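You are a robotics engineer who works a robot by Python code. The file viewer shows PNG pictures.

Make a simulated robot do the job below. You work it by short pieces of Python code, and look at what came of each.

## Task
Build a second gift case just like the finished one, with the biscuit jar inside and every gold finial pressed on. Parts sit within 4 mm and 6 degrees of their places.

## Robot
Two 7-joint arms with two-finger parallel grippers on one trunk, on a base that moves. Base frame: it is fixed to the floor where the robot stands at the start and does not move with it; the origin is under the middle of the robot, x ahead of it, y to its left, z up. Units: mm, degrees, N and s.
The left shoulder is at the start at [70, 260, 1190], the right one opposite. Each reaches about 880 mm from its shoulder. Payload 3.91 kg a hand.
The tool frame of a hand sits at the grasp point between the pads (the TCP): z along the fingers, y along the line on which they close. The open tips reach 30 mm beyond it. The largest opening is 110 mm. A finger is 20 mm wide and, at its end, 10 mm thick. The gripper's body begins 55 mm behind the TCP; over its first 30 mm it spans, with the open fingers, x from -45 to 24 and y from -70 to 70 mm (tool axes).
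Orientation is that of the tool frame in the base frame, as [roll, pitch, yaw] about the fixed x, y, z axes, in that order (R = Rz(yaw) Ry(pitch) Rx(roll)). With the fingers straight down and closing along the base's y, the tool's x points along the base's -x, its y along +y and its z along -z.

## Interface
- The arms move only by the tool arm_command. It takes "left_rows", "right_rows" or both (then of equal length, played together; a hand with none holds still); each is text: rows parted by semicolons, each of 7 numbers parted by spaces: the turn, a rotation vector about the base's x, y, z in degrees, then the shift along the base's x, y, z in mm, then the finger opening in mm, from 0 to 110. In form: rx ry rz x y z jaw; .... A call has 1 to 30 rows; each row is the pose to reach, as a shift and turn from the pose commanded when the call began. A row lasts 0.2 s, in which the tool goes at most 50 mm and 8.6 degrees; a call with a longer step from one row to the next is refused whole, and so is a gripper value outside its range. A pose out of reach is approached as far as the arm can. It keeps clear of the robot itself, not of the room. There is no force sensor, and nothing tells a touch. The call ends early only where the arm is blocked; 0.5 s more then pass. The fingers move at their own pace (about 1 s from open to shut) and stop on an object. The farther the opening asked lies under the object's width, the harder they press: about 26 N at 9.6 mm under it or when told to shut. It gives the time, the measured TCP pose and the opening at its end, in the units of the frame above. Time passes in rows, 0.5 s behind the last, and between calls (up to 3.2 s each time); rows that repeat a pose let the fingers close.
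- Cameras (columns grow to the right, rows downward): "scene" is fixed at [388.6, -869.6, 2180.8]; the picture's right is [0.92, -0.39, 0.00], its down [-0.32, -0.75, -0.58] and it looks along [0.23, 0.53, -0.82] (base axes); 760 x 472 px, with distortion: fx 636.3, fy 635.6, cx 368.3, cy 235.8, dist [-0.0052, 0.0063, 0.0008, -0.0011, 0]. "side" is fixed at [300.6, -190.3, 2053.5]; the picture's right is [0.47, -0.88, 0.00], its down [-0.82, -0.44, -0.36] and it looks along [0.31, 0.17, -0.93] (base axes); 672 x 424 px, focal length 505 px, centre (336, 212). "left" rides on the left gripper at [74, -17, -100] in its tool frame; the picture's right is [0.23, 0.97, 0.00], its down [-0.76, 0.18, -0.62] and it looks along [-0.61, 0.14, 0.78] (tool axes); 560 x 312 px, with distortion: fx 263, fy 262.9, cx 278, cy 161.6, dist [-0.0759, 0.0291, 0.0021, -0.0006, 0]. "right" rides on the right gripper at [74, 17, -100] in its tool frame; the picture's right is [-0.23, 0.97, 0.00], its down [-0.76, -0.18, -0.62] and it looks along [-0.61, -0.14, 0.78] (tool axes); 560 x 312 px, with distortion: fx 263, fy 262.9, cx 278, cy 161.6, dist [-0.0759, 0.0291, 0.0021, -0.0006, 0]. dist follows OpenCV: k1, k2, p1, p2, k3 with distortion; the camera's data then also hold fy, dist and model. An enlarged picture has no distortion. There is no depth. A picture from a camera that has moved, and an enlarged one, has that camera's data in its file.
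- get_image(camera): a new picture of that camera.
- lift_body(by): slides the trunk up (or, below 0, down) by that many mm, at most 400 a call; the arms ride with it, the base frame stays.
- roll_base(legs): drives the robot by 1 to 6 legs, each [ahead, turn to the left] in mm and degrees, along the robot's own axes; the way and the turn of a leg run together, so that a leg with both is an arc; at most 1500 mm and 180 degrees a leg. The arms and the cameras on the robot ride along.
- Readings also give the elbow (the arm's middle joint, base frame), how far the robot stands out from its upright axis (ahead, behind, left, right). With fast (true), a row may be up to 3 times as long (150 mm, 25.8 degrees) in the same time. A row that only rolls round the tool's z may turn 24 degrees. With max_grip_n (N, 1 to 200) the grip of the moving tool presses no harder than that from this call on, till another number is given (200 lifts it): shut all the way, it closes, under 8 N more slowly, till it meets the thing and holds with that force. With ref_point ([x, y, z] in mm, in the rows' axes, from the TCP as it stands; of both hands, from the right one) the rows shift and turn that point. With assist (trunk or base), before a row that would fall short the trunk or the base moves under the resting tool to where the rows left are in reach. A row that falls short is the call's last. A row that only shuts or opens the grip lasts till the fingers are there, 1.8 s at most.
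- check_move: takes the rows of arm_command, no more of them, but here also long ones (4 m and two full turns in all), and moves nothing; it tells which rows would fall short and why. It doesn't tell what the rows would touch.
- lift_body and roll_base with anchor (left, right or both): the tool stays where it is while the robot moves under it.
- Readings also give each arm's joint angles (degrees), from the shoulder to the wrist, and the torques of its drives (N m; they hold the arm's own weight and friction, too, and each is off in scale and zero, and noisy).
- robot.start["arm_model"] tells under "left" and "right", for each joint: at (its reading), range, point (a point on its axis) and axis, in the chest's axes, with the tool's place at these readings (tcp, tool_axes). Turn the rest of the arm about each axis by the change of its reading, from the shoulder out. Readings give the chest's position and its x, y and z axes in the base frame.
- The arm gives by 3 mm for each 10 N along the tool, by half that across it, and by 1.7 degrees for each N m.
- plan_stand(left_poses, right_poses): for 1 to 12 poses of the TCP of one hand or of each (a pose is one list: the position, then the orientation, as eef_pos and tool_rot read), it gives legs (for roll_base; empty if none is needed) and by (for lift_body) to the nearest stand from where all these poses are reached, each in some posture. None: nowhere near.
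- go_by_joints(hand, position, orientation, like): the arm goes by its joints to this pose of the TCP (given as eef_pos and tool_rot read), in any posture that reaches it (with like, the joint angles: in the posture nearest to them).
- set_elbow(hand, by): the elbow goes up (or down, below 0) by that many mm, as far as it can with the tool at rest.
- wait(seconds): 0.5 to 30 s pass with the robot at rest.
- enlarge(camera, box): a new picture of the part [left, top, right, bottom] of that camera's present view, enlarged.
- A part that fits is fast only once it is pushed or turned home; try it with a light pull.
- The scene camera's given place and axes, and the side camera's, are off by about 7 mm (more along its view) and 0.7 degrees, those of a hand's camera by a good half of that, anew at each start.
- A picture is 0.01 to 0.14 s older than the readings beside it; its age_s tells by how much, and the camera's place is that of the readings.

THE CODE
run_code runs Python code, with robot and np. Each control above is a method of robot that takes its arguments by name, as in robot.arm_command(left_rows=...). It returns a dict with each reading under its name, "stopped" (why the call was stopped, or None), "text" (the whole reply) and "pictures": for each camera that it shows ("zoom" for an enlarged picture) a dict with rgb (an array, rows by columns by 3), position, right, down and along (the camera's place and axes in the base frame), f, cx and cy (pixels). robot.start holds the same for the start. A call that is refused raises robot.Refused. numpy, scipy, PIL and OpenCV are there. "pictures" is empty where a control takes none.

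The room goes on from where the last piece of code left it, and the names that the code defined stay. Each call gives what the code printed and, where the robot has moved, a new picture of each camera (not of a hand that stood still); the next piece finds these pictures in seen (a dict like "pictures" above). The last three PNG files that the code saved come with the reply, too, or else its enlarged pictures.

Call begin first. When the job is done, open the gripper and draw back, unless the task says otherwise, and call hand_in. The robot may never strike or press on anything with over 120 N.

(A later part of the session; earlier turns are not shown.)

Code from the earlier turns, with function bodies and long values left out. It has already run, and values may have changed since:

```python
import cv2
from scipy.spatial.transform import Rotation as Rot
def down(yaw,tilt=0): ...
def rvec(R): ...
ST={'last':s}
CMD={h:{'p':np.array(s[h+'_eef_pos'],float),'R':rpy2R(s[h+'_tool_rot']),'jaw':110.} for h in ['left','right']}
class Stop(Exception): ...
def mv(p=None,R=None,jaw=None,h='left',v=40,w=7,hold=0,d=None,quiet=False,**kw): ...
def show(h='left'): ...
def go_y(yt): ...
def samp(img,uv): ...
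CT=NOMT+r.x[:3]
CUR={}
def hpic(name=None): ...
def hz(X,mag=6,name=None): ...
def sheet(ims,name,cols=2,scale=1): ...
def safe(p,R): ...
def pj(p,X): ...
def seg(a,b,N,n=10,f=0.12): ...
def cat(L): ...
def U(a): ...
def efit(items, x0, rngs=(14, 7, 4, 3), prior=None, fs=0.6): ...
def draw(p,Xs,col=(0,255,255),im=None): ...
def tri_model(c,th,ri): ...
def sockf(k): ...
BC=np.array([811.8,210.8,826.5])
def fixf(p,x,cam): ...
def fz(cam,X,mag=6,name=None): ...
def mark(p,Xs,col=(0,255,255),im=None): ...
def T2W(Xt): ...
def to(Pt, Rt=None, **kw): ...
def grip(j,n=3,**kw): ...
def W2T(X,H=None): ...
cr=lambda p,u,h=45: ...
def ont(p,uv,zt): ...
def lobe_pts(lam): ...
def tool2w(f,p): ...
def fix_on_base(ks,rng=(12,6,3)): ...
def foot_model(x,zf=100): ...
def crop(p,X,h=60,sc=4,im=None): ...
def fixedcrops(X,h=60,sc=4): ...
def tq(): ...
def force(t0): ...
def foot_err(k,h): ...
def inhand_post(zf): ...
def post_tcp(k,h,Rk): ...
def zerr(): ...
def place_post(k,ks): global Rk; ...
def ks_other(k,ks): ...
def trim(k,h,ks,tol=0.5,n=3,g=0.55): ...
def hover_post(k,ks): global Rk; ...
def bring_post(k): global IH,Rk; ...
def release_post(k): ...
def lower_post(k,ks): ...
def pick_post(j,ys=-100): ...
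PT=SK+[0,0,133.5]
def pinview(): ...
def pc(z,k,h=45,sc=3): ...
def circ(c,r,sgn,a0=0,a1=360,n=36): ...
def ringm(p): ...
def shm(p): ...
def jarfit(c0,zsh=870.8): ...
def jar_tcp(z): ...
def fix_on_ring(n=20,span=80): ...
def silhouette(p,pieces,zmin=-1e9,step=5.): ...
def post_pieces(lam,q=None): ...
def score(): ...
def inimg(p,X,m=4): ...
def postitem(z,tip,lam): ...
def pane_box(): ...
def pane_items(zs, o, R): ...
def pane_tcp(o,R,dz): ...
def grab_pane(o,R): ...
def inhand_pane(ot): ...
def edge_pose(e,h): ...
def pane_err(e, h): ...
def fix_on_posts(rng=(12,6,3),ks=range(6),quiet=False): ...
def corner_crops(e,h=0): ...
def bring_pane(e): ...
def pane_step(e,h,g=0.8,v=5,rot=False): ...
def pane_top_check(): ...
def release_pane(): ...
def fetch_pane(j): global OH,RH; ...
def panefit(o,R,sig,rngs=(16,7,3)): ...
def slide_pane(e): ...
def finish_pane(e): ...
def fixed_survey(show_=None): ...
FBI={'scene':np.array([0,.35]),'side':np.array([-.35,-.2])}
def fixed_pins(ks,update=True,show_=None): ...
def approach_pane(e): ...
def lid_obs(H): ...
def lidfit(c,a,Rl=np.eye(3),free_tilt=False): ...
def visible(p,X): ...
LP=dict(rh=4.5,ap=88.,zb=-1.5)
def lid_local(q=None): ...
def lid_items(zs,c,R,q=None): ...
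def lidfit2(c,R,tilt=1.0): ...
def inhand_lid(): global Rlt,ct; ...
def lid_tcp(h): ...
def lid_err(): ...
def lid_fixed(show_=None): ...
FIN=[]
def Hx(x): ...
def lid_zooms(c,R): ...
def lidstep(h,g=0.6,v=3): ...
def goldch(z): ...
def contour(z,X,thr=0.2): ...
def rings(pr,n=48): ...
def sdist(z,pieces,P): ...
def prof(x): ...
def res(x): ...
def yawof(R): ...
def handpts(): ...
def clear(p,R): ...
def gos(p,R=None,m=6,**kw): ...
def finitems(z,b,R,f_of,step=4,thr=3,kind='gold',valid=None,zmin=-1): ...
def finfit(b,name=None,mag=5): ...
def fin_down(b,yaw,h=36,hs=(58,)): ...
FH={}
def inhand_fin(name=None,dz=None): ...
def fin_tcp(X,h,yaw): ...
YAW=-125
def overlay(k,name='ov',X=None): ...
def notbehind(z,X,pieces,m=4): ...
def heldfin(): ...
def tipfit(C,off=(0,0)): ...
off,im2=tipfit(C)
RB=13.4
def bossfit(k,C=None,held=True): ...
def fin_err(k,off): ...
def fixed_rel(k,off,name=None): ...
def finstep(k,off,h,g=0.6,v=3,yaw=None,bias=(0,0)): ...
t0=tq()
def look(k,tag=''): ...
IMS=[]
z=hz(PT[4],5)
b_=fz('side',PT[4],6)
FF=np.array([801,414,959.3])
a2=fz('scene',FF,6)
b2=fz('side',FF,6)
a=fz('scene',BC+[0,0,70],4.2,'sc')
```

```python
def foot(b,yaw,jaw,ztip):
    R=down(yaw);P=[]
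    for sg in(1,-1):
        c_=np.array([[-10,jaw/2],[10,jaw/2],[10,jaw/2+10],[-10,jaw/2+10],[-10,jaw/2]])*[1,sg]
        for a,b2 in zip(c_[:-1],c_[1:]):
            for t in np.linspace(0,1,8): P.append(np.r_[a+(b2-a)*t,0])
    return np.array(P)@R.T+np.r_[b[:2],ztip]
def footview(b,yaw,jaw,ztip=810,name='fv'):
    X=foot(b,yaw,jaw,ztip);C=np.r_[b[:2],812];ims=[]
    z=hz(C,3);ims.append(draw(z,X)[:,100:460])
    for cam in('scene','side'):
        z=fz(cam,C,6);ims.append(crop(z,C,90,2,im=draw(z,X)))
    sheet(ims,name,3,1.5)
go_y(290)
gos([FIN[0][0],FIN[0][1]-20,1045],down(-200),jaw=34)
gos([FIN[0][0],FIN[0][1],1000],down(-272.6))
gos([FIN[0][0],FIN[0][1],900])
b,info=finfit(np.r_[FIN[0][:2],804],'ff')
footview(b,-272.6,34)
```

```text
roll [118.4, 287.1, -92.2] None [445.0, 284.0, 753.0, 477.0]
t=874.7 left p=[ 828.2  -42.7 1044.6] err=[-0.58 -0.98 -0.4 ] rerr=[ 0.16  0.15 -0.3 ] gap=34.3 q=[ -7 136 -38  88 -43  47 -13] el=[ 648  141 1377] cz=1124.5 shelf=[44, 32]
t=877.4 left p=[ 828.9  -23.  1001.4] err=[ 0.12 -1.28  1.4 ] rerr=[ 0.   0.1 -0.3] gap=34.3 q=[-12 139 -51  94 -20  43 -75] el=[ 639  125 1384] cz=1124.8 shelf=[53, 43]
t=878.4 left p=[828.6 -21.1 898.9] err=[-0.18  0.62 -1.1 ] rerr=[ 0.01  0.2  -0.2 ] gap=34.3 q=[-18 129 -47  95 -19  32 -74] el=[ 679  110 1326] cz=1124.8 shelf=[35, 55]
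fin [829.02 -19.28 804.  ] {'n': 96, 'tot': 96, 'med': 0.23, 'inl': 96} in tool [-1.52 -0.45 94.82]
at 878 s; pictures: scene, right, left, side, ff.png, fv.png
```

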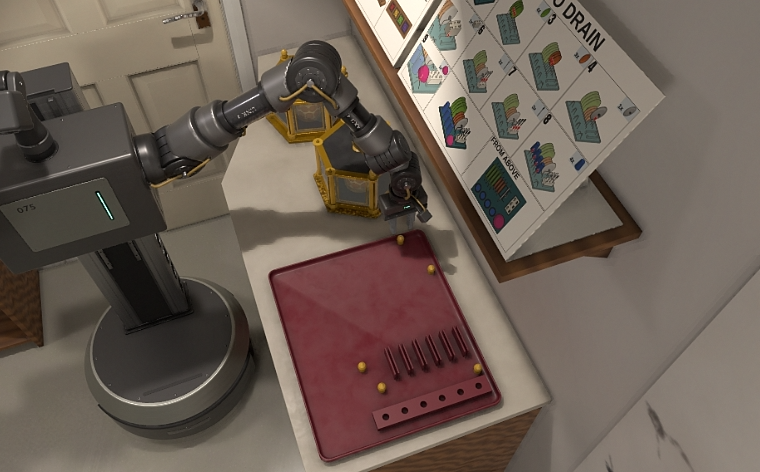

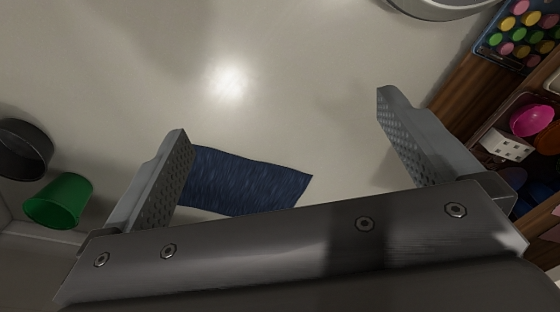

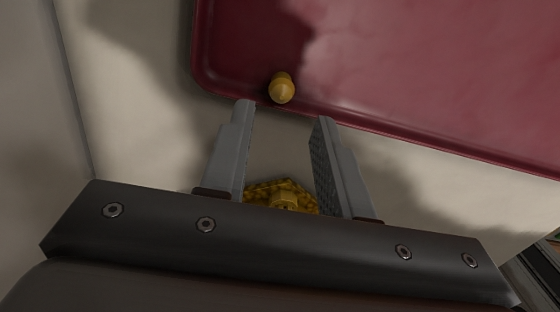

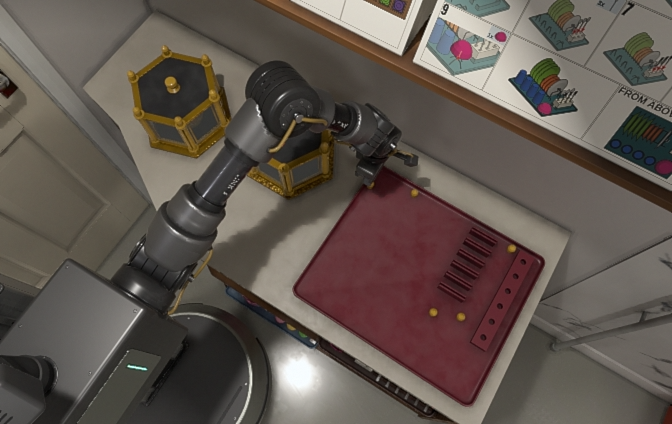

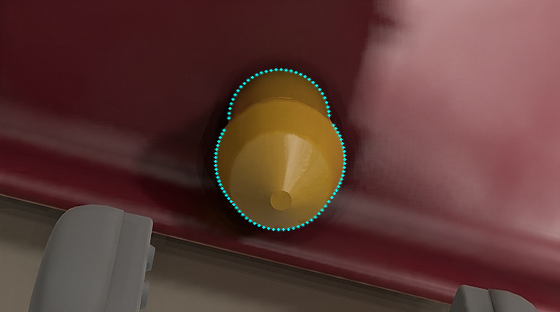

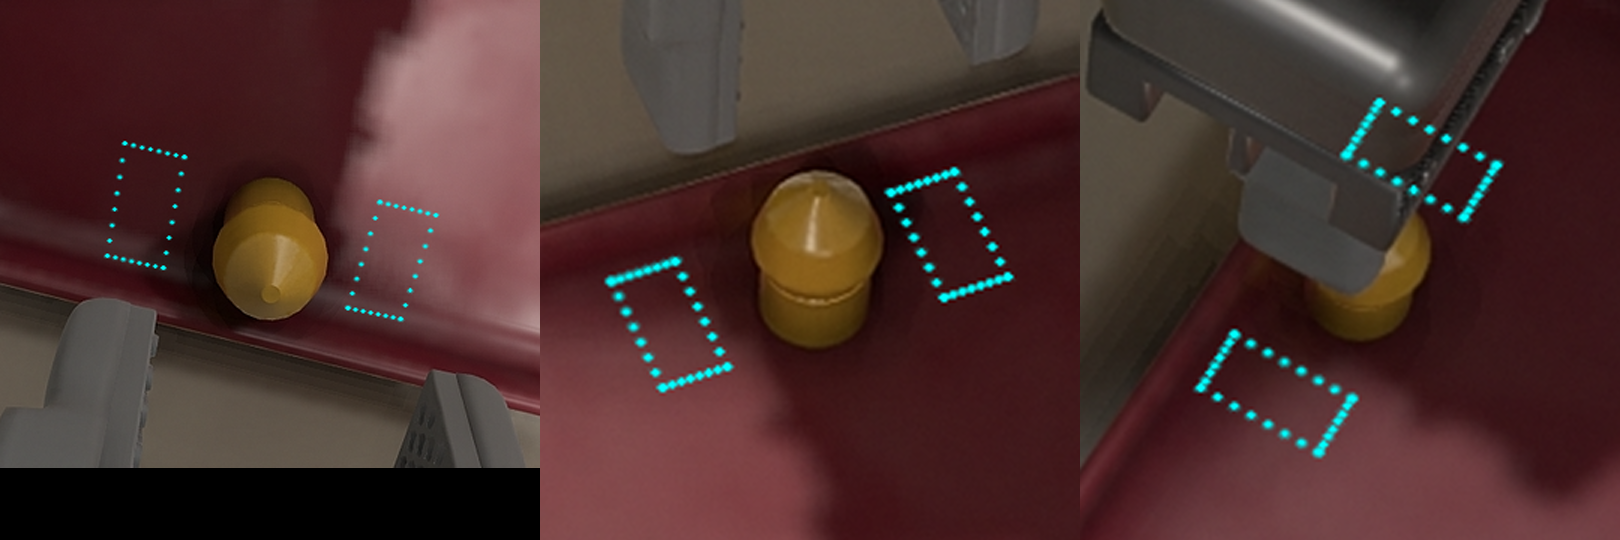

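```python
def fin_down(b,yaw,h=36.5,hs=(58,),o=(0,0)):
    R=down(yaw);o=np.array(o,float)
    for hh in hs:
        hpic();to(np.r_[b[:2]+o,804+hh],R,v=15,quiet=True);b,info=finfit(b)
        if info['inl']<0.5*info['tot']: raise Stop('bad fit')
    e=CUR['P'][:2]-b[:2]-o;rr=rvec(CUR['R']@R.T)
    t0=tq()
    mv(CMD['left']['p']+np.r_[-0.7*e,804+h-CUR['P'][2]],Rot.from_rotvec(-0.7*rr,degrees=True).as_matrix()@CMD['left']['R'],v=8)
    b,info=finfit(b,'ff');print('F',force(t0))
    if info['inl']<0.5*info['tot']: raise Stop('bad fit')
    return b
def fin_close(b):
    e=W2T(b)[0]
    if abs(e[0])>4.5 or abs(e[1])>1.8: raise Stop('off centre '+str(e))
    FH.update(b=e.copy(),R=CUR['R'].T.copy())
    im0=inhand_fin();b0=FH['b'].copy();R0=FH['R'].copy()
    grip(24,1,quiet=True);grip(0,3)
    mv(d=[0,0,30],v=10,quiet=True)
    im2=inhand_fin();d=FH['b']-b0;print('moved in hand',d,'tilt change',(FH['R'][:2,2]-R0[:2,2])*57.3)
    FH['b']=np.array([e[0]+d[0],FH['b'][1]-0.1,e[2]]);FH['R']=np.diag([1.,-1,-1])
    sheet([im0,im2],'ih',2);print(FH['b'])
    if not 15.5<ST['last']['left_finger_gap']<18.5: raise Stop('gap')
b=fin_down(b,-272.6,o=(0,-1.5))
fin_close(b)
```

```text
fin [829.75 -20.46 804.  ] {'n': 105, 'tot': 105, 'med': 0.53, 'inl': 80} in tool [-1.73  1.31 58.34]
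t=880.5 left p=[828.6 -21.8 841.9] err=[ 0.28 -0.38  0.57] rerr=[ 0.15 -0.29 -0.29] gap=34.3 q=[-24 123 -43  94 -19  26 -74] el=[ 702   96 1284] cz=1124.8 shelf=[51, 71]
fin [829.29 -19.99 804.  ] {'n': 135, 'tot': 135, 'med': 0.5, 'inl': 127} in tool [-1.61 -0.21 37.72]
F [ 2.09 -0.85 -1.93]
inhand [-1.72 -0.11 37.71] axis(tool) [ 0.44 -0.63] {'n': 158, 'tot': 158, 'med': 0.38, 'inl': 139}
t=882.5 left p=[828.2 -21.9 842. ] err=[-0.12 -0.48  0.67] rerr=[ 0.05 -0.29 -0.19] gap=17.0 q=[-24 123 -43  94 -19  26 -74] el=[ 702   96 1284] cz=1124.8 shelf=[51, 71]
inhand [-1.84  0.6  37.56] axis(tool) [ 5.56 -5.66] {'n': 67, 'tot': 87, 'med': 0.54, 'inl': 51}
moved in hand [-0.12  0.71 -0.16] tilt change [ 5.12 -5.03]
[-1.73  0.5  37.72]
at 884 s; pictures: scene, left, side, ff.png, ih.png
```

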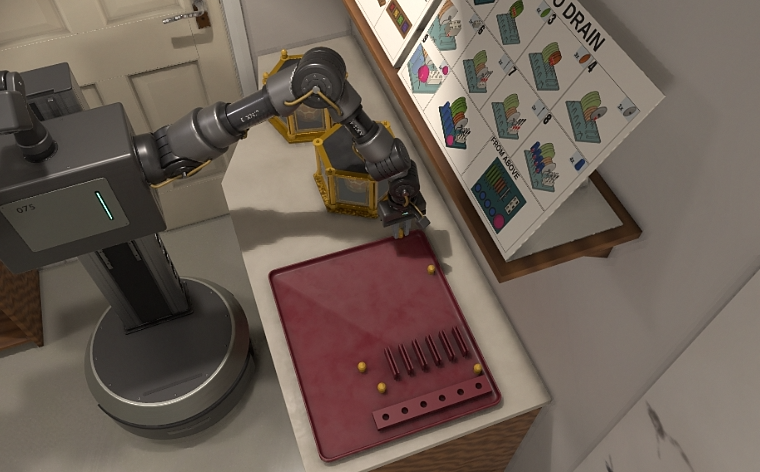

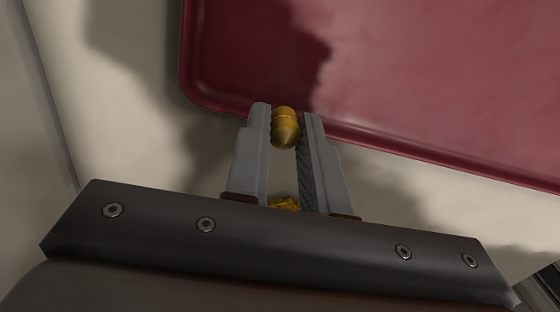

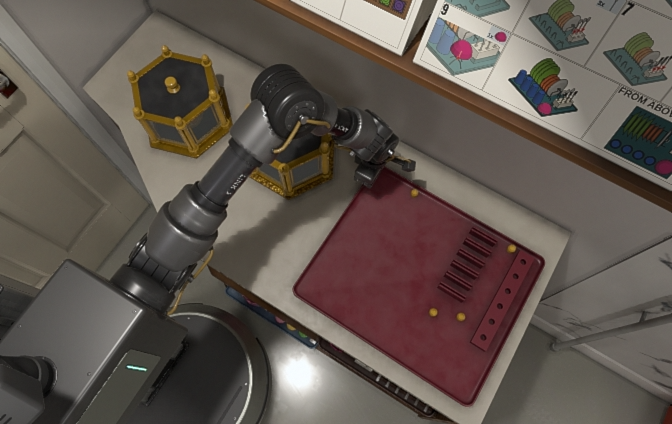

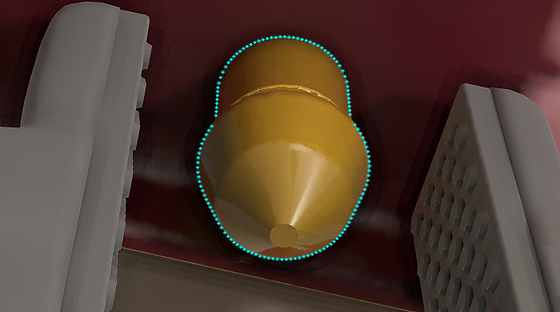

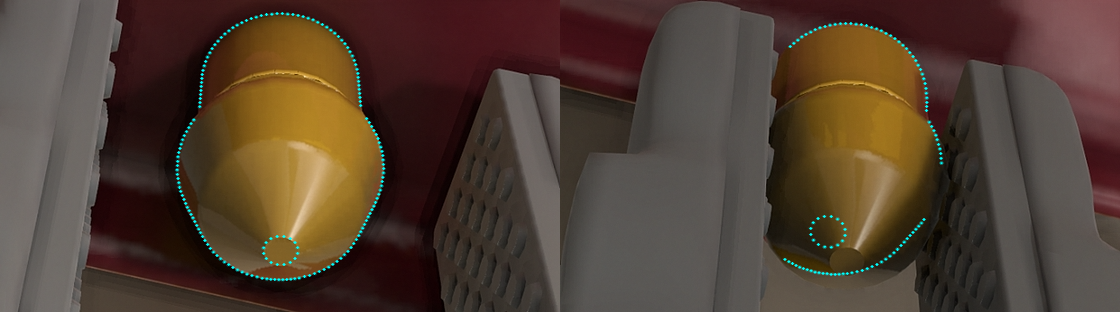

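```python
def inhand2(b0=None):
    hpic();bt=FH['b'].copy() if b0 is None else np.array(b0,float);P,R=CUR['P'],CUR['R'];Rt=np.diag([1.,-1,-1])
    z=hz(T2W(bt-[0,0,14])[0],6);Rw=R@Rt;bw=P+R@bt
    az=np.degrees(np.arctan2(*(Rt.T@(CT-bt))[1::-1]))
    Xb,Tb,Nb=circ([0,0,0],8,-1,az-60,az+70,30);k=visible(z,Xb@Rw.T+bw);Xb,Tb,Nb=Xb[k],Tb[k],Nb[k]
    Xt,Tt,Nt=circ([0,0,29.5],1.5,1,n=20)
    f1=lambda x:((Xb+[x[0],-x[1],0])@Rw.T+bw,Tb@Rw.T,Nb@Rw.T)
    x,i1=efit([(z,f1,dict(kind='gold',pol=1,thr=1.5))],[0,0],rngs=(12,6,3),prior=lambda x:np.array(x)/3)
    # tip: search the best circle
    g=cv2.GaussianBlur(z['rgb'].astype(np.float32).sum(2),(0,0),1.0);best=[]
    for dx in np.arange(-2,2.01,0.1):
        for dy in np.arange(-2,2.01,0.1):
            o=np.array([x[0]+dx,-x[1]-dy,0])
            u1=pj(z,(Xt-Nt*0.17+o)@Rw.T+bw);u2=pj(z,(Xt+Nt*0.17+o)@Rw.T+bw)
            d=np.abs(samp(g,u1[None])-samp(g,u2[None]));best.append((np.sqrt(d).mean(),dx,dy))
    _,dx,dy=max(best)
    im=draw(z,f1(x)[0]);im=draw(z,(Xt+[x[0]+dx,-x[1]-dy,0])@Rw.T+bw,im=im)
    bn=bt+[x[0],x[1],0];print('base',bn,i1,'tip offset',round(dx,2),round(dy,2),'deg',np.round(np.array([dx,dy])/29.5*57.3,1))
    return bn,np.array([dx,dy]),im
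bn,tp,im=inhand2([-1.6,0,37.7]);sheet([im],'ih',1,1.5)
```

```text
base [-1.63  0.35 37.7 ] {'n': 23, 'tot': 23, 'med': 0.17, 'inl': 23} tip offset 0.1 -0.4 deg [ 0.2 -0.8]
at 884 s; pictures: ih.png
```

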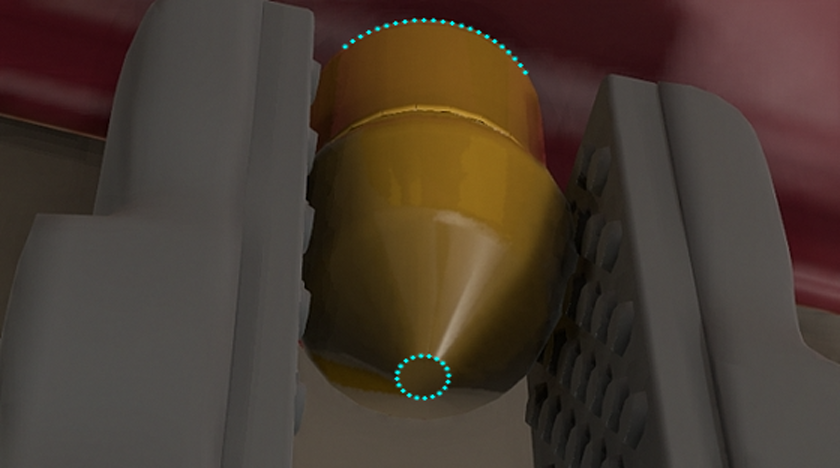

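```python
FH['b']=bn.copy()
def fin_hover(k,yaw):
    global YAW,off
    YAW=yaw
    gos(*fin_tcp(PT[k],50,YAW),quiet=True)
    hpic();to(*fin_tcp(PT[k],27,YAW),v=10)
    C,im,info=bossfit(k);off,im2=tipfit(C)
    if np.linalg.norm(off)>1.6: raise Stop('tip')
    e,im=finstep(k,off,13,0.7);fixed_rel(k,off)
    e,im=finstep(k,off,3.5);o,ims=fixed_rel(k,off)
    sheet([np.hstack([im,im2])]+[np.hstack([cv2.resize(i,(400,400)) for i in ims])],'bf',2);return e
gos(CMD['left']['p']+[0,-20,0]+[0,0,1045-CMD['left']['p'][2]],quiet=True)
gos(CMD['left']['p'],down(-200),quiet=True);gos(CMD['left']['p'],down(-125))
go_y(480)
e=fin_hover(1,-125)
```

```text
t=890.5 left p=[ 828.5  -42.7 1045.4] err=[ 0.18 -1.28  0.4 ] rerr=[0.06 0.08 0.1 ] gap=17.0 q=[ -2 128 -26  84 -66  41  51] el=[ 678  165 1350] cz=1124.8 shelf=[26, 36]
roll [125.9, 481.9, -92.1] None [445.0, 284.0, 784.0, 477.0]
t=894.9 left p=[ 817.8  320.7 1023.9] err=[-0.46 -1.17 -1.82] rerr=[ 0.14  0.15 -0.03] gap=17.0 q=[ 34 135 -56 106 -68  31  46] el=[ 675  513 1340] cz=1125.1 shelf=[46, 56]
tip rel boss [-0.48  0.84] {'n': 52, 'tot': 60, 'med': 0.46, 'inl': 41}
  fin-pin [-1.09 -2.66 27.07] boss [0.2 0.4] {'n': 80, 'tot': 84, 'med': 0.33, 'inl': 67}
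  fin-pin [ 0.72 -1.1  13.87] boss [0.91 0.32] {'n': 61, 'tot': 67, 'med': 0.66, 'inl': 40}
   scene fin-pin [1.64 1.81] 36 24 30
   side fin-pin [1.95 0.84] 34 28 32
  fin-pin [ 0.72 -1.1  13.87] boss [0.9  0.32] {'n': 62, 'tot': 67, 'med': 0.62, 'inl': 42}
  fin-pin [-0.62 -0.87  2.88] boss [-0.04  0.55] {'n': 40, 'tot': 47, 'med': 0.51, 'inl': 27}
   scene fin-pin [0.31 2.08] 38 20 30
   side fin-pin [0.37 1.14] 31 29 32
at 897 s; pictures: scene, right, left, side, bf.png
```

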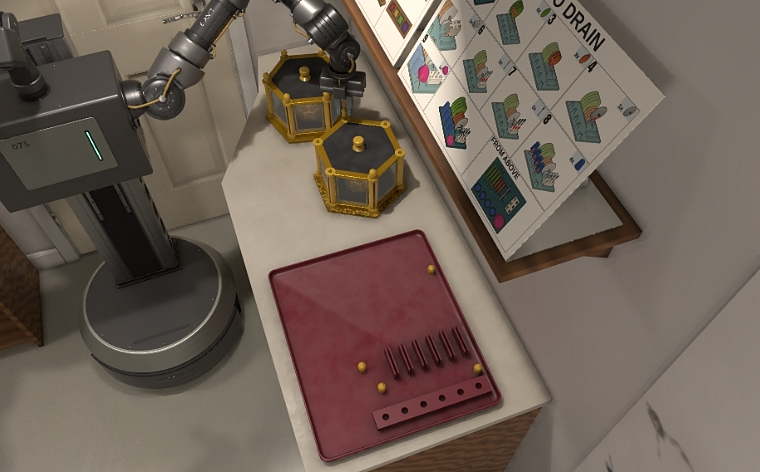

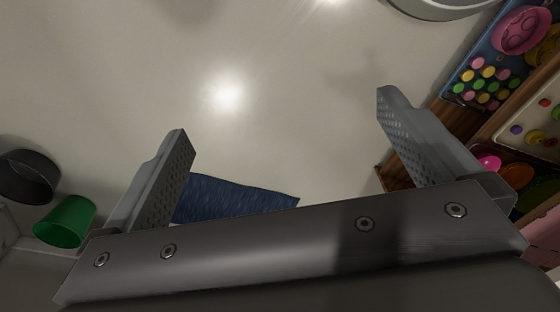

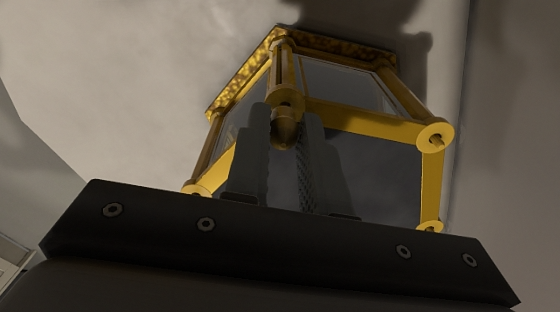

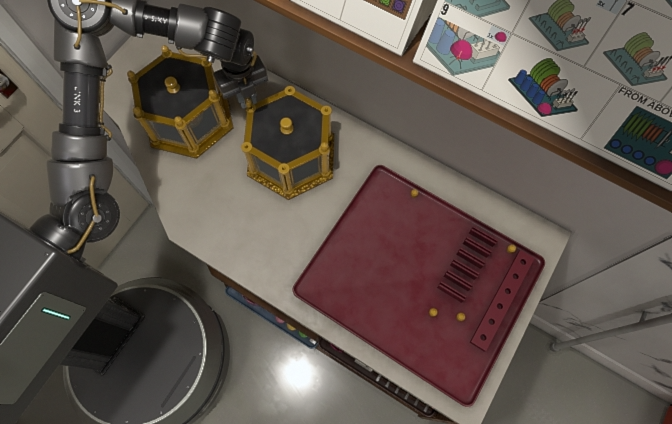

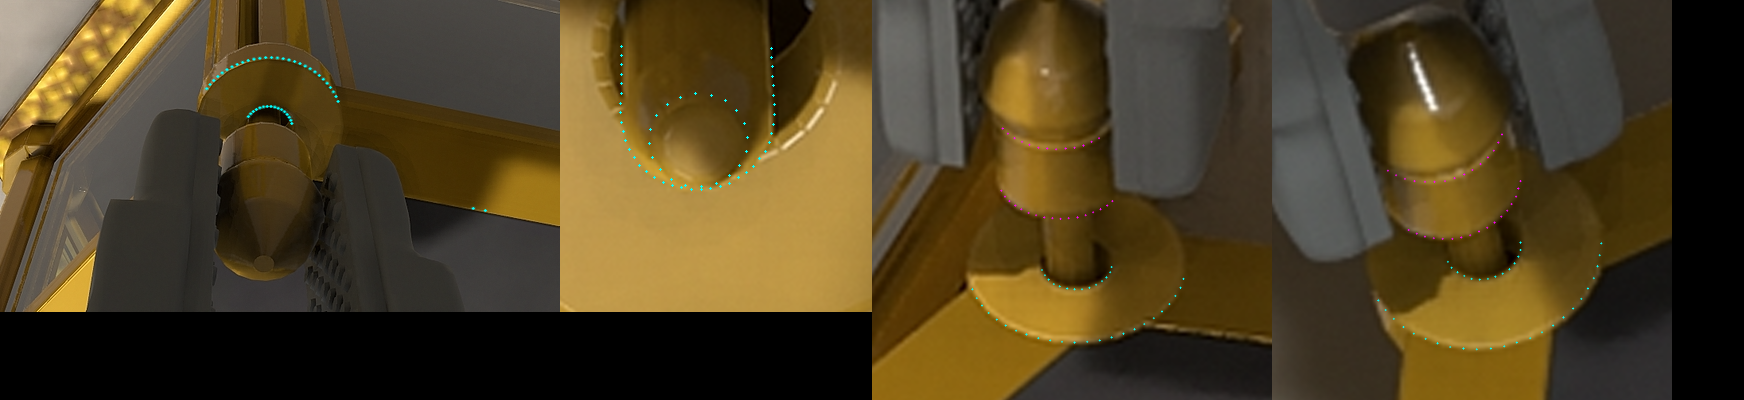

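```python
def fixed_rel(k,off,name=None):
    hpic();bw=T2W(FH['b'])[0];C=np.r_[PT[k][:2],949.3];ims=[];out=[]
    for cam in('scene','side'):
        z=fz(cam,PT[k],6);v=z['position']-C;az=np.degrees(np.arctan2(v[1],v[0]))
        Xo,To,No=cat([circ([0,0,0],RB,1,az-75,az+75,24),circ([0,0,0],LP['rh'],1,az-80,az+80,14)])
        f=lambda x:(Xo+C+[x[0],x[1],0],To,No)
        x,i1=efit([(z,f,dict(kind='lum',pol=0,thr=2))],FBI[cam],rngs=(4,2.5,2),prior=lambda x:np.array(x)/4,fs=0.4)
        Xf,Tf,Nf=cat([circ([0,0,0],8,-1,az-70,az+70,20),circ([0,0,11.5],8,-1,az-60,az+60,16)])
        Xt=(Xf+bw-CUR['P'])@CUR['R'];ot=(z['position']-CUR['P'])@CUR['R'];d=ot-Xt;d/=np.linalg.norm(d,axis=1)[:,None];kk=np.ones(len(Xf),bool)
        for t in np.arange(1,160,1.):
            q=Xt+d*t;kk&=~((abs(q[:,0])<11.5)&(abs(q[:,1])>7.8)&(abs(q[:,1])<28)&(q[:,2]<31)&(q[:,2]>-60))
        if kk.sum()<8: out.append(None);ims.append(crop(z,PT[k],54,5));continue
        g=lambda x:(Xf[kk]+bw+[x[0],x[1],0],Tf[kk],Nf[kk])
        y,i2=efit([(z,g,dict(kind='lum',pol=0,thr=2))],x,rngs=(5,2.5,2),prior=lambda y:(np.array(y)-x)/4,fs=0.4)
        e=bw[:2]+y-(C[:2]+x+off);ok=i1['inl']>=24 and i2['inl']>=0.6*i2['tot']
        out.append((e,-v[:2]/v[2]) if ok else None);print('  ',cam,'fin-pin',e,i1['inl'],i2['inl'],i2['tot'],ok)
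        mid=PT[k]+[0,0,0];im=crop(z,mid,54,5);u0=np.round(pj(z,mid)[0])
        for pts,col in((f(x)[0],(0,255,255)),(g(y)[0],(255,0,255))):
            for q in (pj(z,pts)-u0+54)*5: cv2.circle(im,(int(round(q[0])),int(round(q[1]))),1,col,-1)
        ims.append(im)
    return out,ims
def both(k,off):
    e,im=fin_err(k,off);o,ims=fixed_rel(k,off)
    v=CUR['p']['position']-T2W(FH['b'])[0];A=[];y=[]
    for m,w in [((e[:2],-v[:2]/v[2]),1/0.3)]+[(m,1/0.45) for m in o if m is not None]:
        for j in range(2):
            r_=np.zeros(3);r_[j]=1;r_[2]=m[1][j];A.append(r_*w);y.append(m[0][j]*w)
    A.append([0,0,1/1.2]);y.append(0);A=np.array(A);y=np.array(y)
    x=np.linalg.lstsq(A,y,rcond=None)[0];E=np.r_[x[:2],e[2]+x[2]]
    print('  => offset',E,'dz',round(x[2],2),'resid',np.round(A@x-y,1));return E,x[2],[im]+ims
def finstep2(k,off,h,g=0.6,v=3):
    E,dz,ims=both(k,off);rr=rvec(CUR['R']@down(YAW).T)
    mv(CMD['left']['p']+np.r_[-g*E[:2],h-E[2]],Rot.from_rotvec(-0.5*rr,degrees=True).as_matrix()@CMD['left']['R'],v=v,quiet=True)
E,dz,ims=both(1,off)
```

```text
fin-pin [-0.56 -0.83  2.88] boss [-0.09  0.51] {'n': 34, 'tot': 47, 'med': 0.54, 'inl': 23}
   scene fin-pin [0.17 2.4 ] 38 23 30 True
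   side fin-pin [0.37 1.14] 31 29 32 True
  => offset [-0.34  0.28  4.75] dz 1.87 resid [-0.5  0.4  0.3 -0.7  0.4  0.   1.6]
at 897 s; pictures: 2249_zoom.png, 2251_zoom.png, 2252_zoom.png
```

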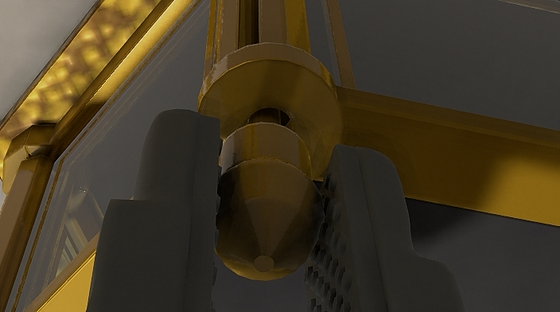

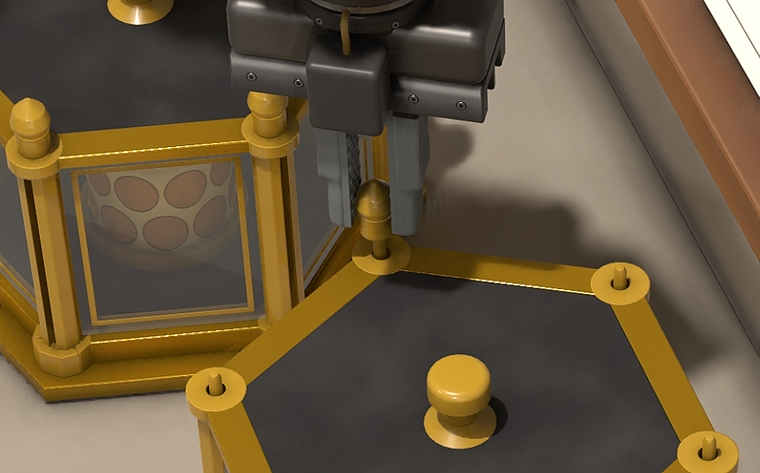

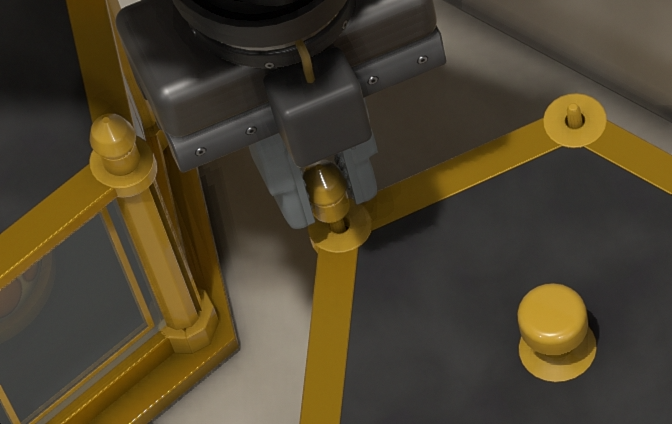

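```python
def look(k,tag=''):
    hpic();h=T2W(FH['b'])[0][2]-959.3+DZ;F=force(t0);ze=ST['last']['left_eef_pos'][2]-CMD['left']['p'][2]
    print('   ',tag,'h',round(h,2),'F',F,'zerr',round(ze,1),'gap',ST['last']['left_finger_gap'])
    z=hz(T2W([1,0,24])[0],5);a=fz('scene',PT[k],6);b_=fz('side',PT[k],6)
    IMS.append(np.hstack([z['rgb'][26:286,150:410],crop(a,PT[k]-[0,0,2],43,3)[:260,:260] if False else cv2.resize(crop(a,PT[k]-[0,0,2],52,3),(260,260)),cv2.resize(crop(b_,PT[k]-[0,0,2],52,3),(260,260))]));return h,F,ze
def fin_insert(k,E,dz):
    global t0,IMS,DZ
    t0=tq();IMS=[];DZ=dz*0.7
    mv(d=np.r_[-0.6*E[:2],-(E[2]+3)],v=2,quiet=True);h,F,ze=look(k,'in')
    if F[2]>4: sheet(IMS,'press',2);raise Stop('resist')
    for i in range(3):
        mv(d=[0,0,-3.7],v=2,quiet=True);h,F,ze=look(k,'dn')
        if F[2]>3.5: break
    sheet(IMS,'press',2);return h,F
h,F=fin_insert(1,E,dz)
```

```text
in h -3.32 F [-0.24  0.6   0.04] zerr -0.8 gap 17.0
    dn h -6.73 F [-2.15  1.46  1.11] zerr -1.3 gap 17.0
    dn h -10.44 F [ 0.82  0.41 -0.62] zerr -0.6 gap 17.0
    dn h -10.21 F [-1.07  1.19  8.97] zerr 3.5 gap 17.0
at 901 s; pictures: scene, left, side, press.png
```

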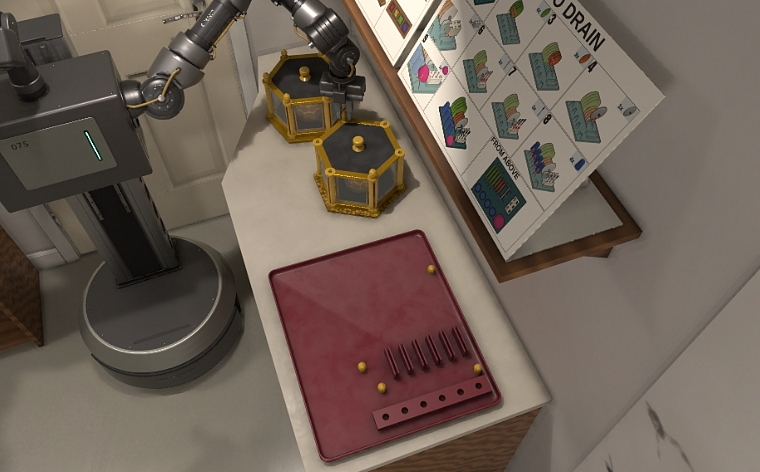

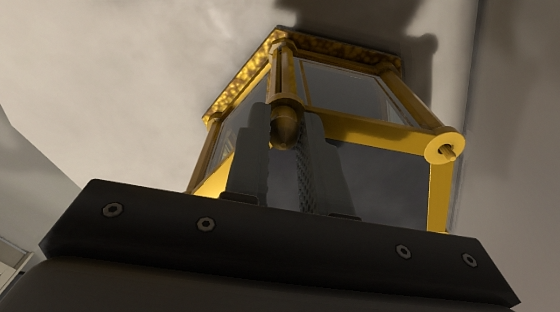

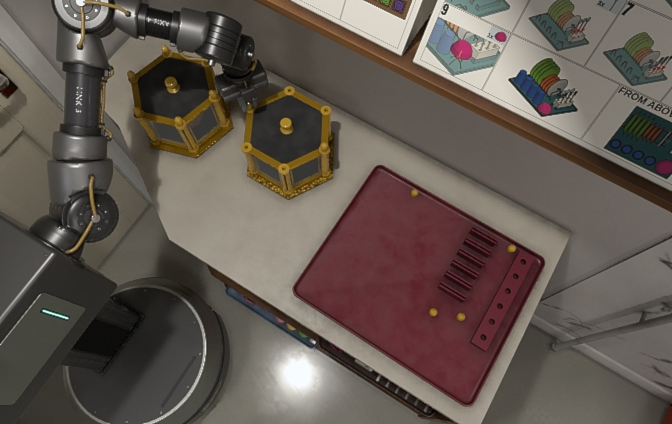

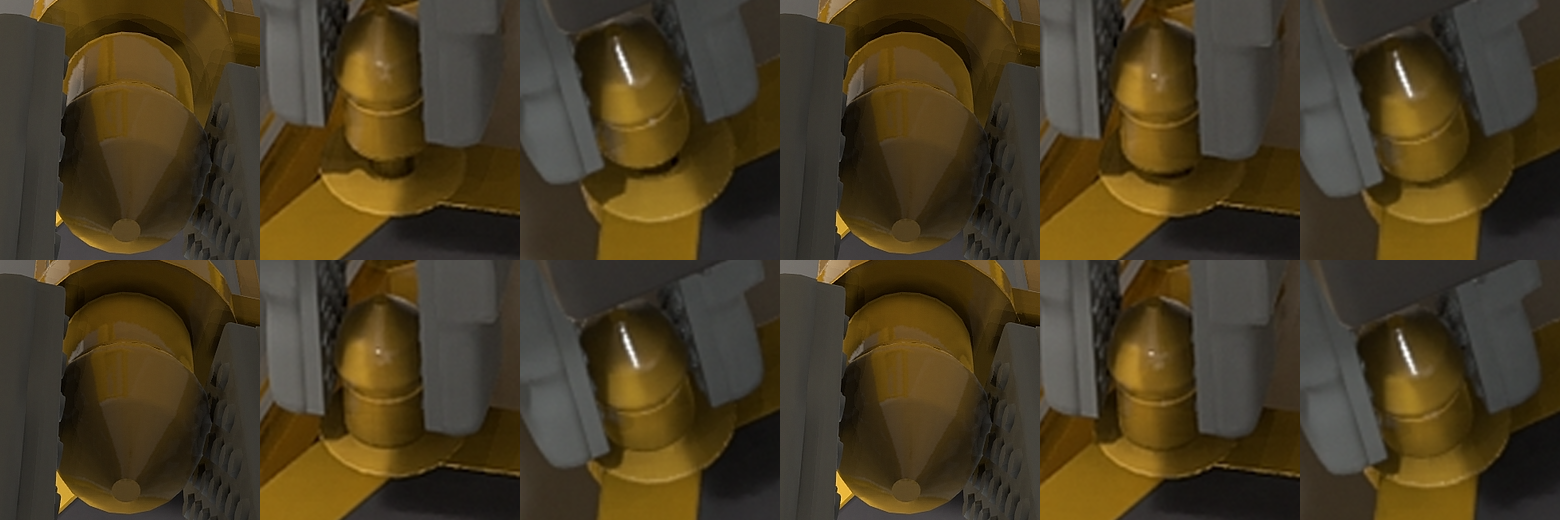

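```python
def fin_press(k,Fmax=19):
    global IMS
    IMS=[];F=force(t0)
    for i in range(5):
        if F[2]>Fmax: break
        mv(d=[0.25,0,-3],v=2,quiet=True);h,F,ze=look(k,'press')
        if ze>15: break
    IMS=IMS[-1:];ze=ST['last']['left_eef_pos'][2]-CMD['left']['p'][2]
    mv(d=[-0.25*i,0,ze+0.3],v=3,quiet=True);h0,F,ze=look(k,'unload')
    mv(d=[0,0,3.5],v=1.5,quiet=True);h1,F,ze=look(k,'pull')
    if h1-h0<1.5 and F[2]>-5:
        IMS.pop();mv(d=[0,0,1.5],v=1.5,quiet=True);h1,F,ze=look(k,'pull')
    mv(d=[0,0,-(h1-h0)+ze-5],v=2,quiet=True);h2,F,ze=look(k,'reseat')
    mv(d=[0,0,ze-0.3],v=2,quiet=True);look(k,'unload');IMS.pop(-2)
    sheet(IMS,'press',2)
fin_press(1)
```

```text
press h -10.31 F [-0.52  0.68 13.25] zerr 6.4 gap 17.0
    press h -10.19 F [ 2.4  -0.12 15.79] zerr 9.3 gap 16.6
    press h -10.64 F [ 3.82  0.36 22.54] zerr 12.2 gap 17.1
    unload h -10.52 F [-0.13 -0.45  2.02] zerr -0.9 gap 16.9
    pull h -7.25 F [-0.14 -0.52 -2.19] zerr -0.7 gap 16.9
    reseat h -11.4 F [ 0.07  0.87 10.35] zerr 3.7 gap 16.9
    unload h -10.98 F [ 0.92 -0.1   3.11] zerr 0.3 gap 16.9
at 907 s; pictures: scene, side, press.png
```

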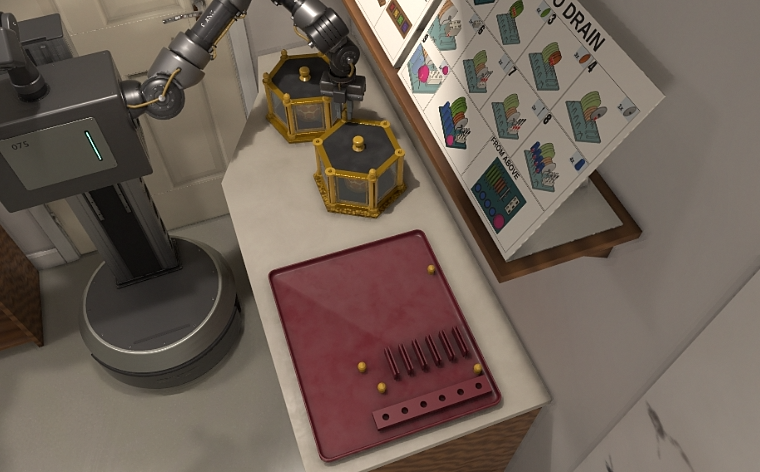

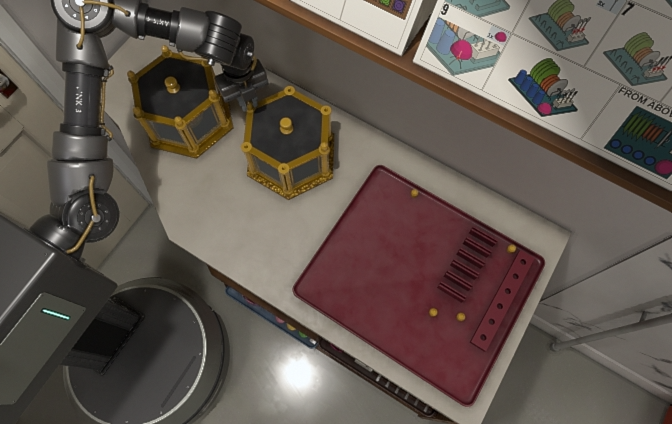

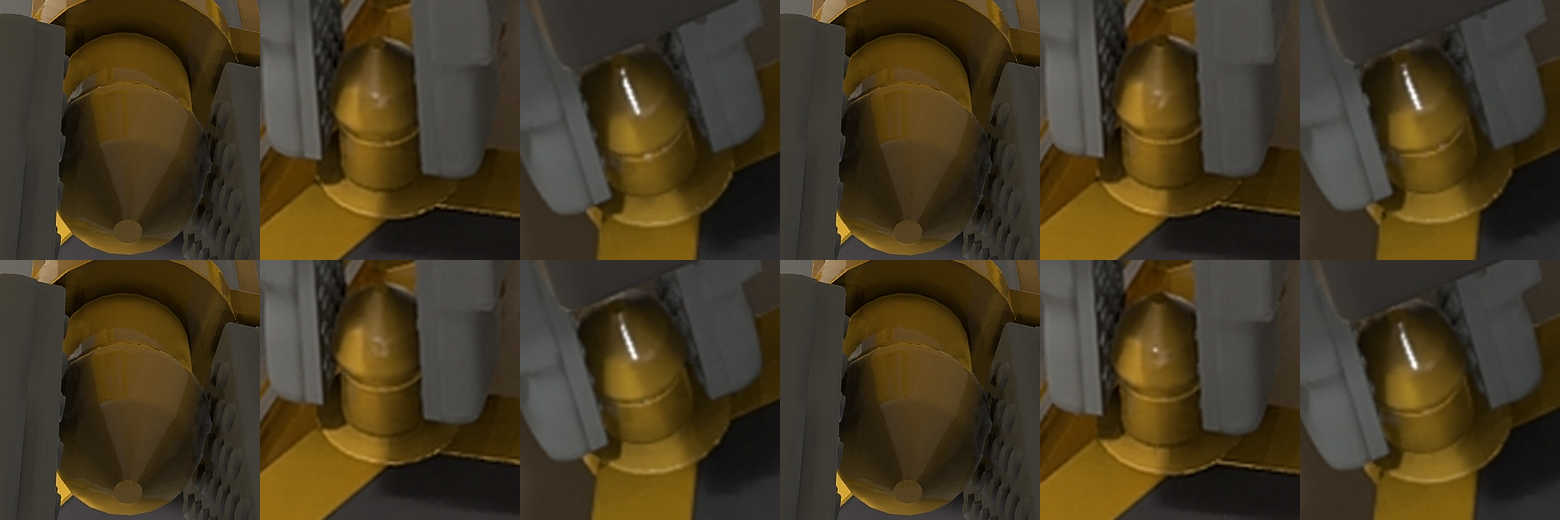

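```python
def fin_release():
    grip(24,2,quiet=True);grip(34,1,quiet=True)
    mv(d=[0,0,30],v=8,quiet=True);mv(d=[0,0,30],v=20)
fin_release()
a=fz('scene',BC+[0,0,70],4.2,'sc')
go_y(75)
for yaw in(-3,-15,-30):
    gos([FIN[2][0],FIN[2][1],1030],down(-90),quiet=True) if yaw==-3 else None
    try:
        safe([FIN[2][0],FIN[2][1],900],down(yaw));print(yaw,'ok',clear(np.r_[FIN[2][:2],840],down(yaw)))
    except Stop as ex: print(yaw,ex)
show()
```

```text
t=910.7 left p=[ 817.5  323.3 1043.9] err=[-1.29 -0.92  0.1 ] rerr=[-0.14  0.02  0.15] gap=34.0 q=[ 33 137 -55 105 -68  33  45] el=[ 664  515 1351] cz=1125.2 shelf=[51, 51]
roll [113.3, 76.5, -91.9] None [447.0, 284.0, 757.0, 477.0]
-3 ok [ 68.8 152.3 464.5]
-15 ok [ 55.3 151.6 463.6]
-30 ok [ 42.1 156.4 467.7]
t=915.1 left p=[ 859.  -133.7 1029.2] err=[-0.56  1.63 -0.8 ] rerr=[ 0.1  0.1 -0.1] gap=34.0 q=[ 20 127 -48  86 -70  36  73] el=[ 684   40 1330] cz=1124.7 shelf=[26, 41]
at 915 s; pictures: scene, right, left, side, sc.png
```

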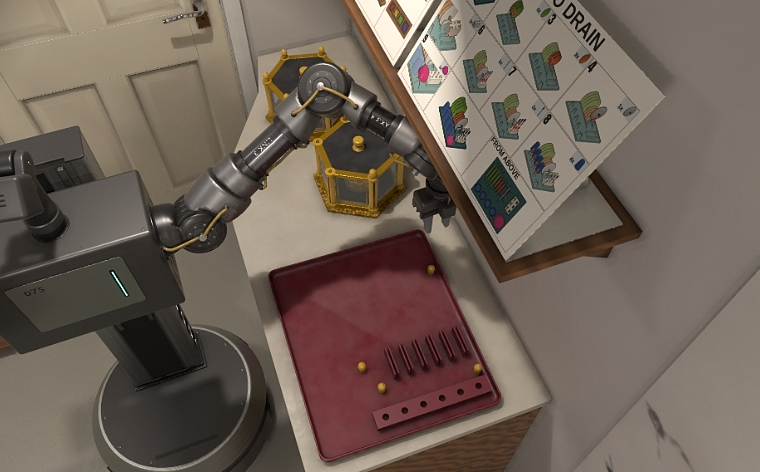

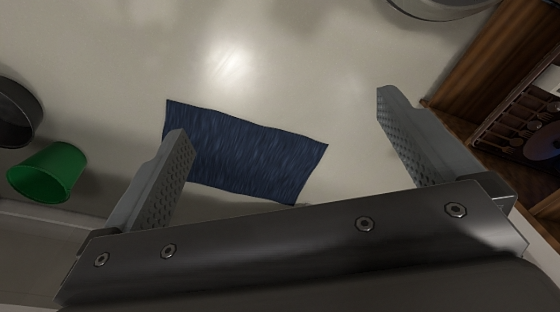

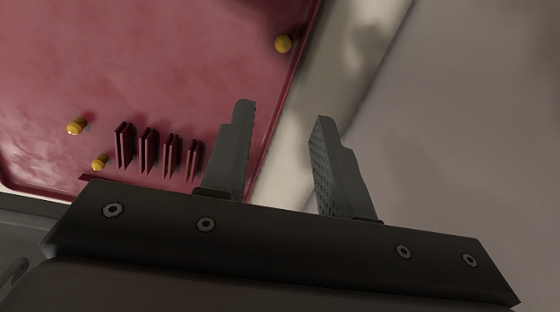

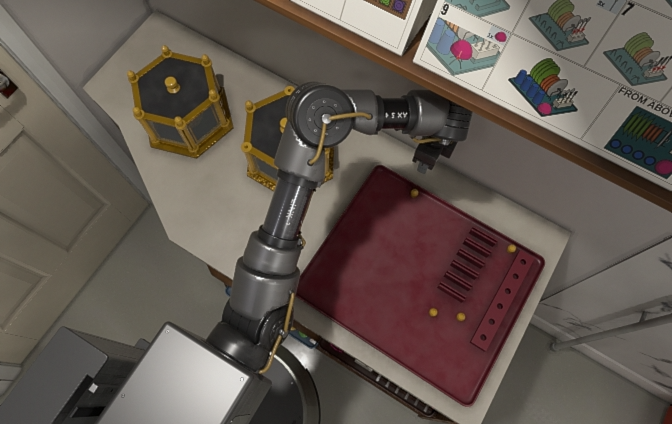

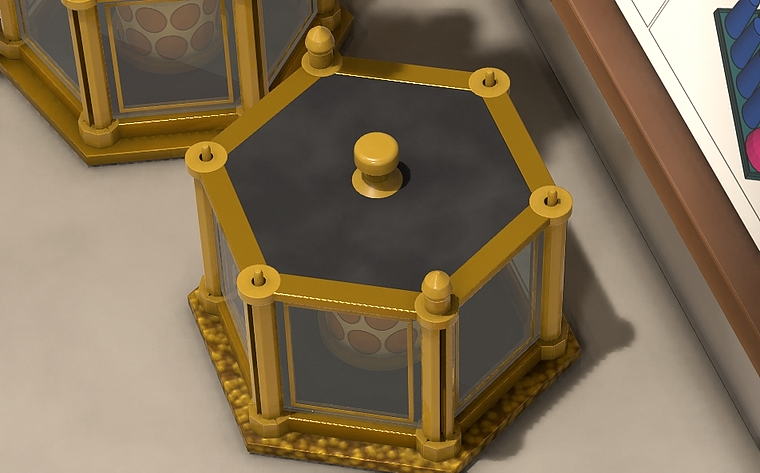

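```python
gos([FIN[2][0],FIN[2][1],920],down(-90),quiet=True)
gos([FIN[2][0],FIN[2][1],900],down(-5))
b,info=finfit(np.r_[FIN[2][:2],804],'ff')
footview(b,-5,34)
```

```text
t=919.2 left p=[ 858.  -133.4  901.1] err=[-1.56  1.93  1.1 ] rerr=[-0.09  0.11 -0.1 ] gap=34.0 q=[ 44 113 -64  88 -72  17 159] el=[ 727   58 1225] cz=1124.7 shelf=[98, 118]
fin [ 861.36 -135.45  804.  ] {'n': 89, 'tot': 89, 'med': 0.4, 'inl': 88} in tool [-2.88 -0.94 96.5 ]
at 919 s; pictures: scene, left, side, ff.png, fv.png
```

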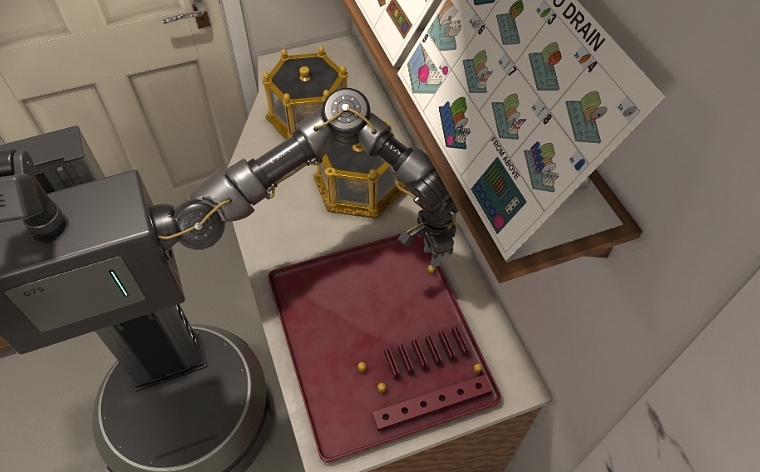

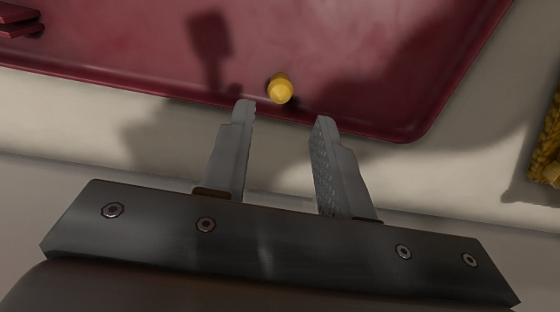

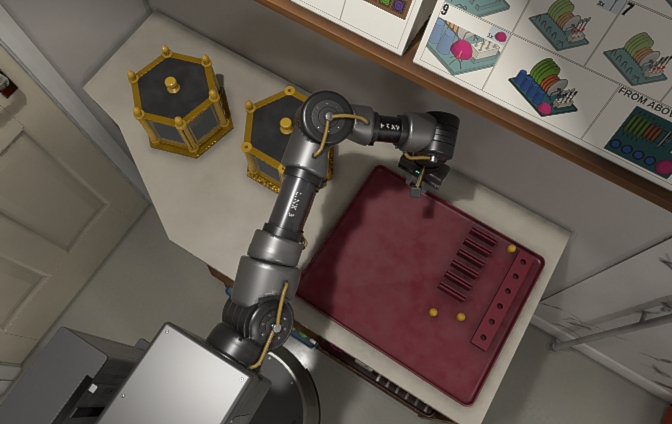

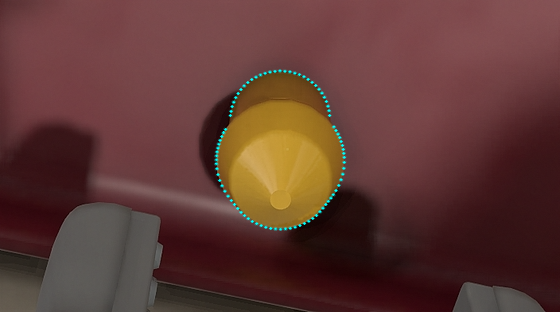

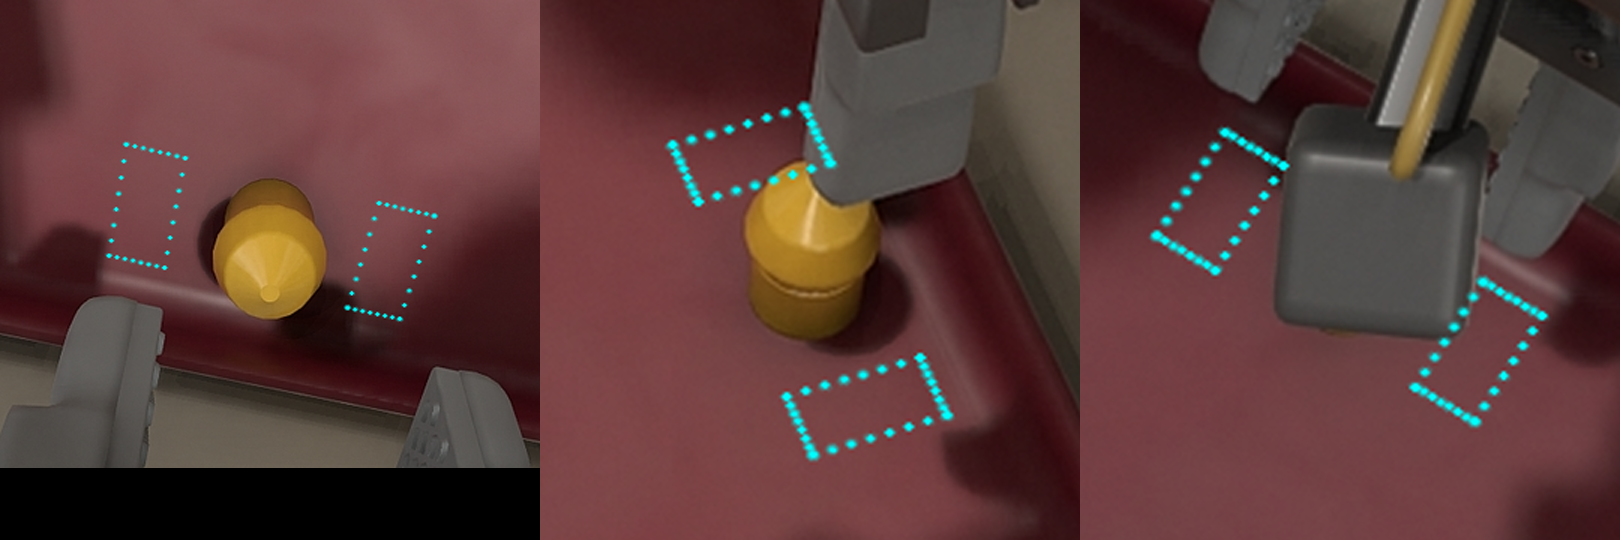

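```python
def fin_close(b):
    e=W2T(b)[0]
    if abs(e[0])>4.5 or abs(e[1])>1.8: raise Stop('off centre '+str(e))
    FH.update(b=e.copy(),R=np.diag([1.,-1,-1]))
    grip(24,1,quiet=True);grip(0,3)
    mv(d=[0,0,30],v=10,quiet=True)
    bn,tp,im=inhand2([e[0],0.2,e[2]]);FH['b']=bn;sheet([im],'ih',1,1.3)
    if not 15.5<ST['last']['left_finger_gap']<18.5: raise Stop('gap')
b=fin_down(b,-5,o=(-1,0))
fin_close(b)
```

```text
fin [ 862.47 -134.9   804.  ] {'n': 108, 'tot': 108, 'med': 0.4, 'inl': 102} in tool [-1.89  0.69 57.18]
t=921.4 left p=[ 861.8 -135.5  841.6] err=[0.18 0.88 0.79] rerr=[-0.17  0.08 -0.01] gap=34.0 q=[ 46 110 -74  88 -63  14 161] el=[ 735   47 1198] cz=1124.7 shelf=[121, 141]
fin [ 863.02 -134.92  804.  ] {'n': 134, 'tot': 135, 'med': 0.45, 'inl': 121} in tool [-0.98  0.94 36.95]
F [-2.1   0.07  2.8 ]
t=923.6 left p=[ 859.8 -136.2  842.7] err=[-1.82  0.18  1.89] rerr=[-0.17  0.08 -0.01] gap=17.2 q=[ 46 110 -74  88 -63  14 161] el=[ 735   47 1198] cz=1124.7 shelf=[120, 140]
base [-0.72  0.1  36.95] {'n': 24, 'tot': 24, 'med': 0.18, 'inl': 24} tip offset 0.0 0.0 deg [0. 0.]
at 925 s; pictures: scene, left, side, ff.png, ih.png
```

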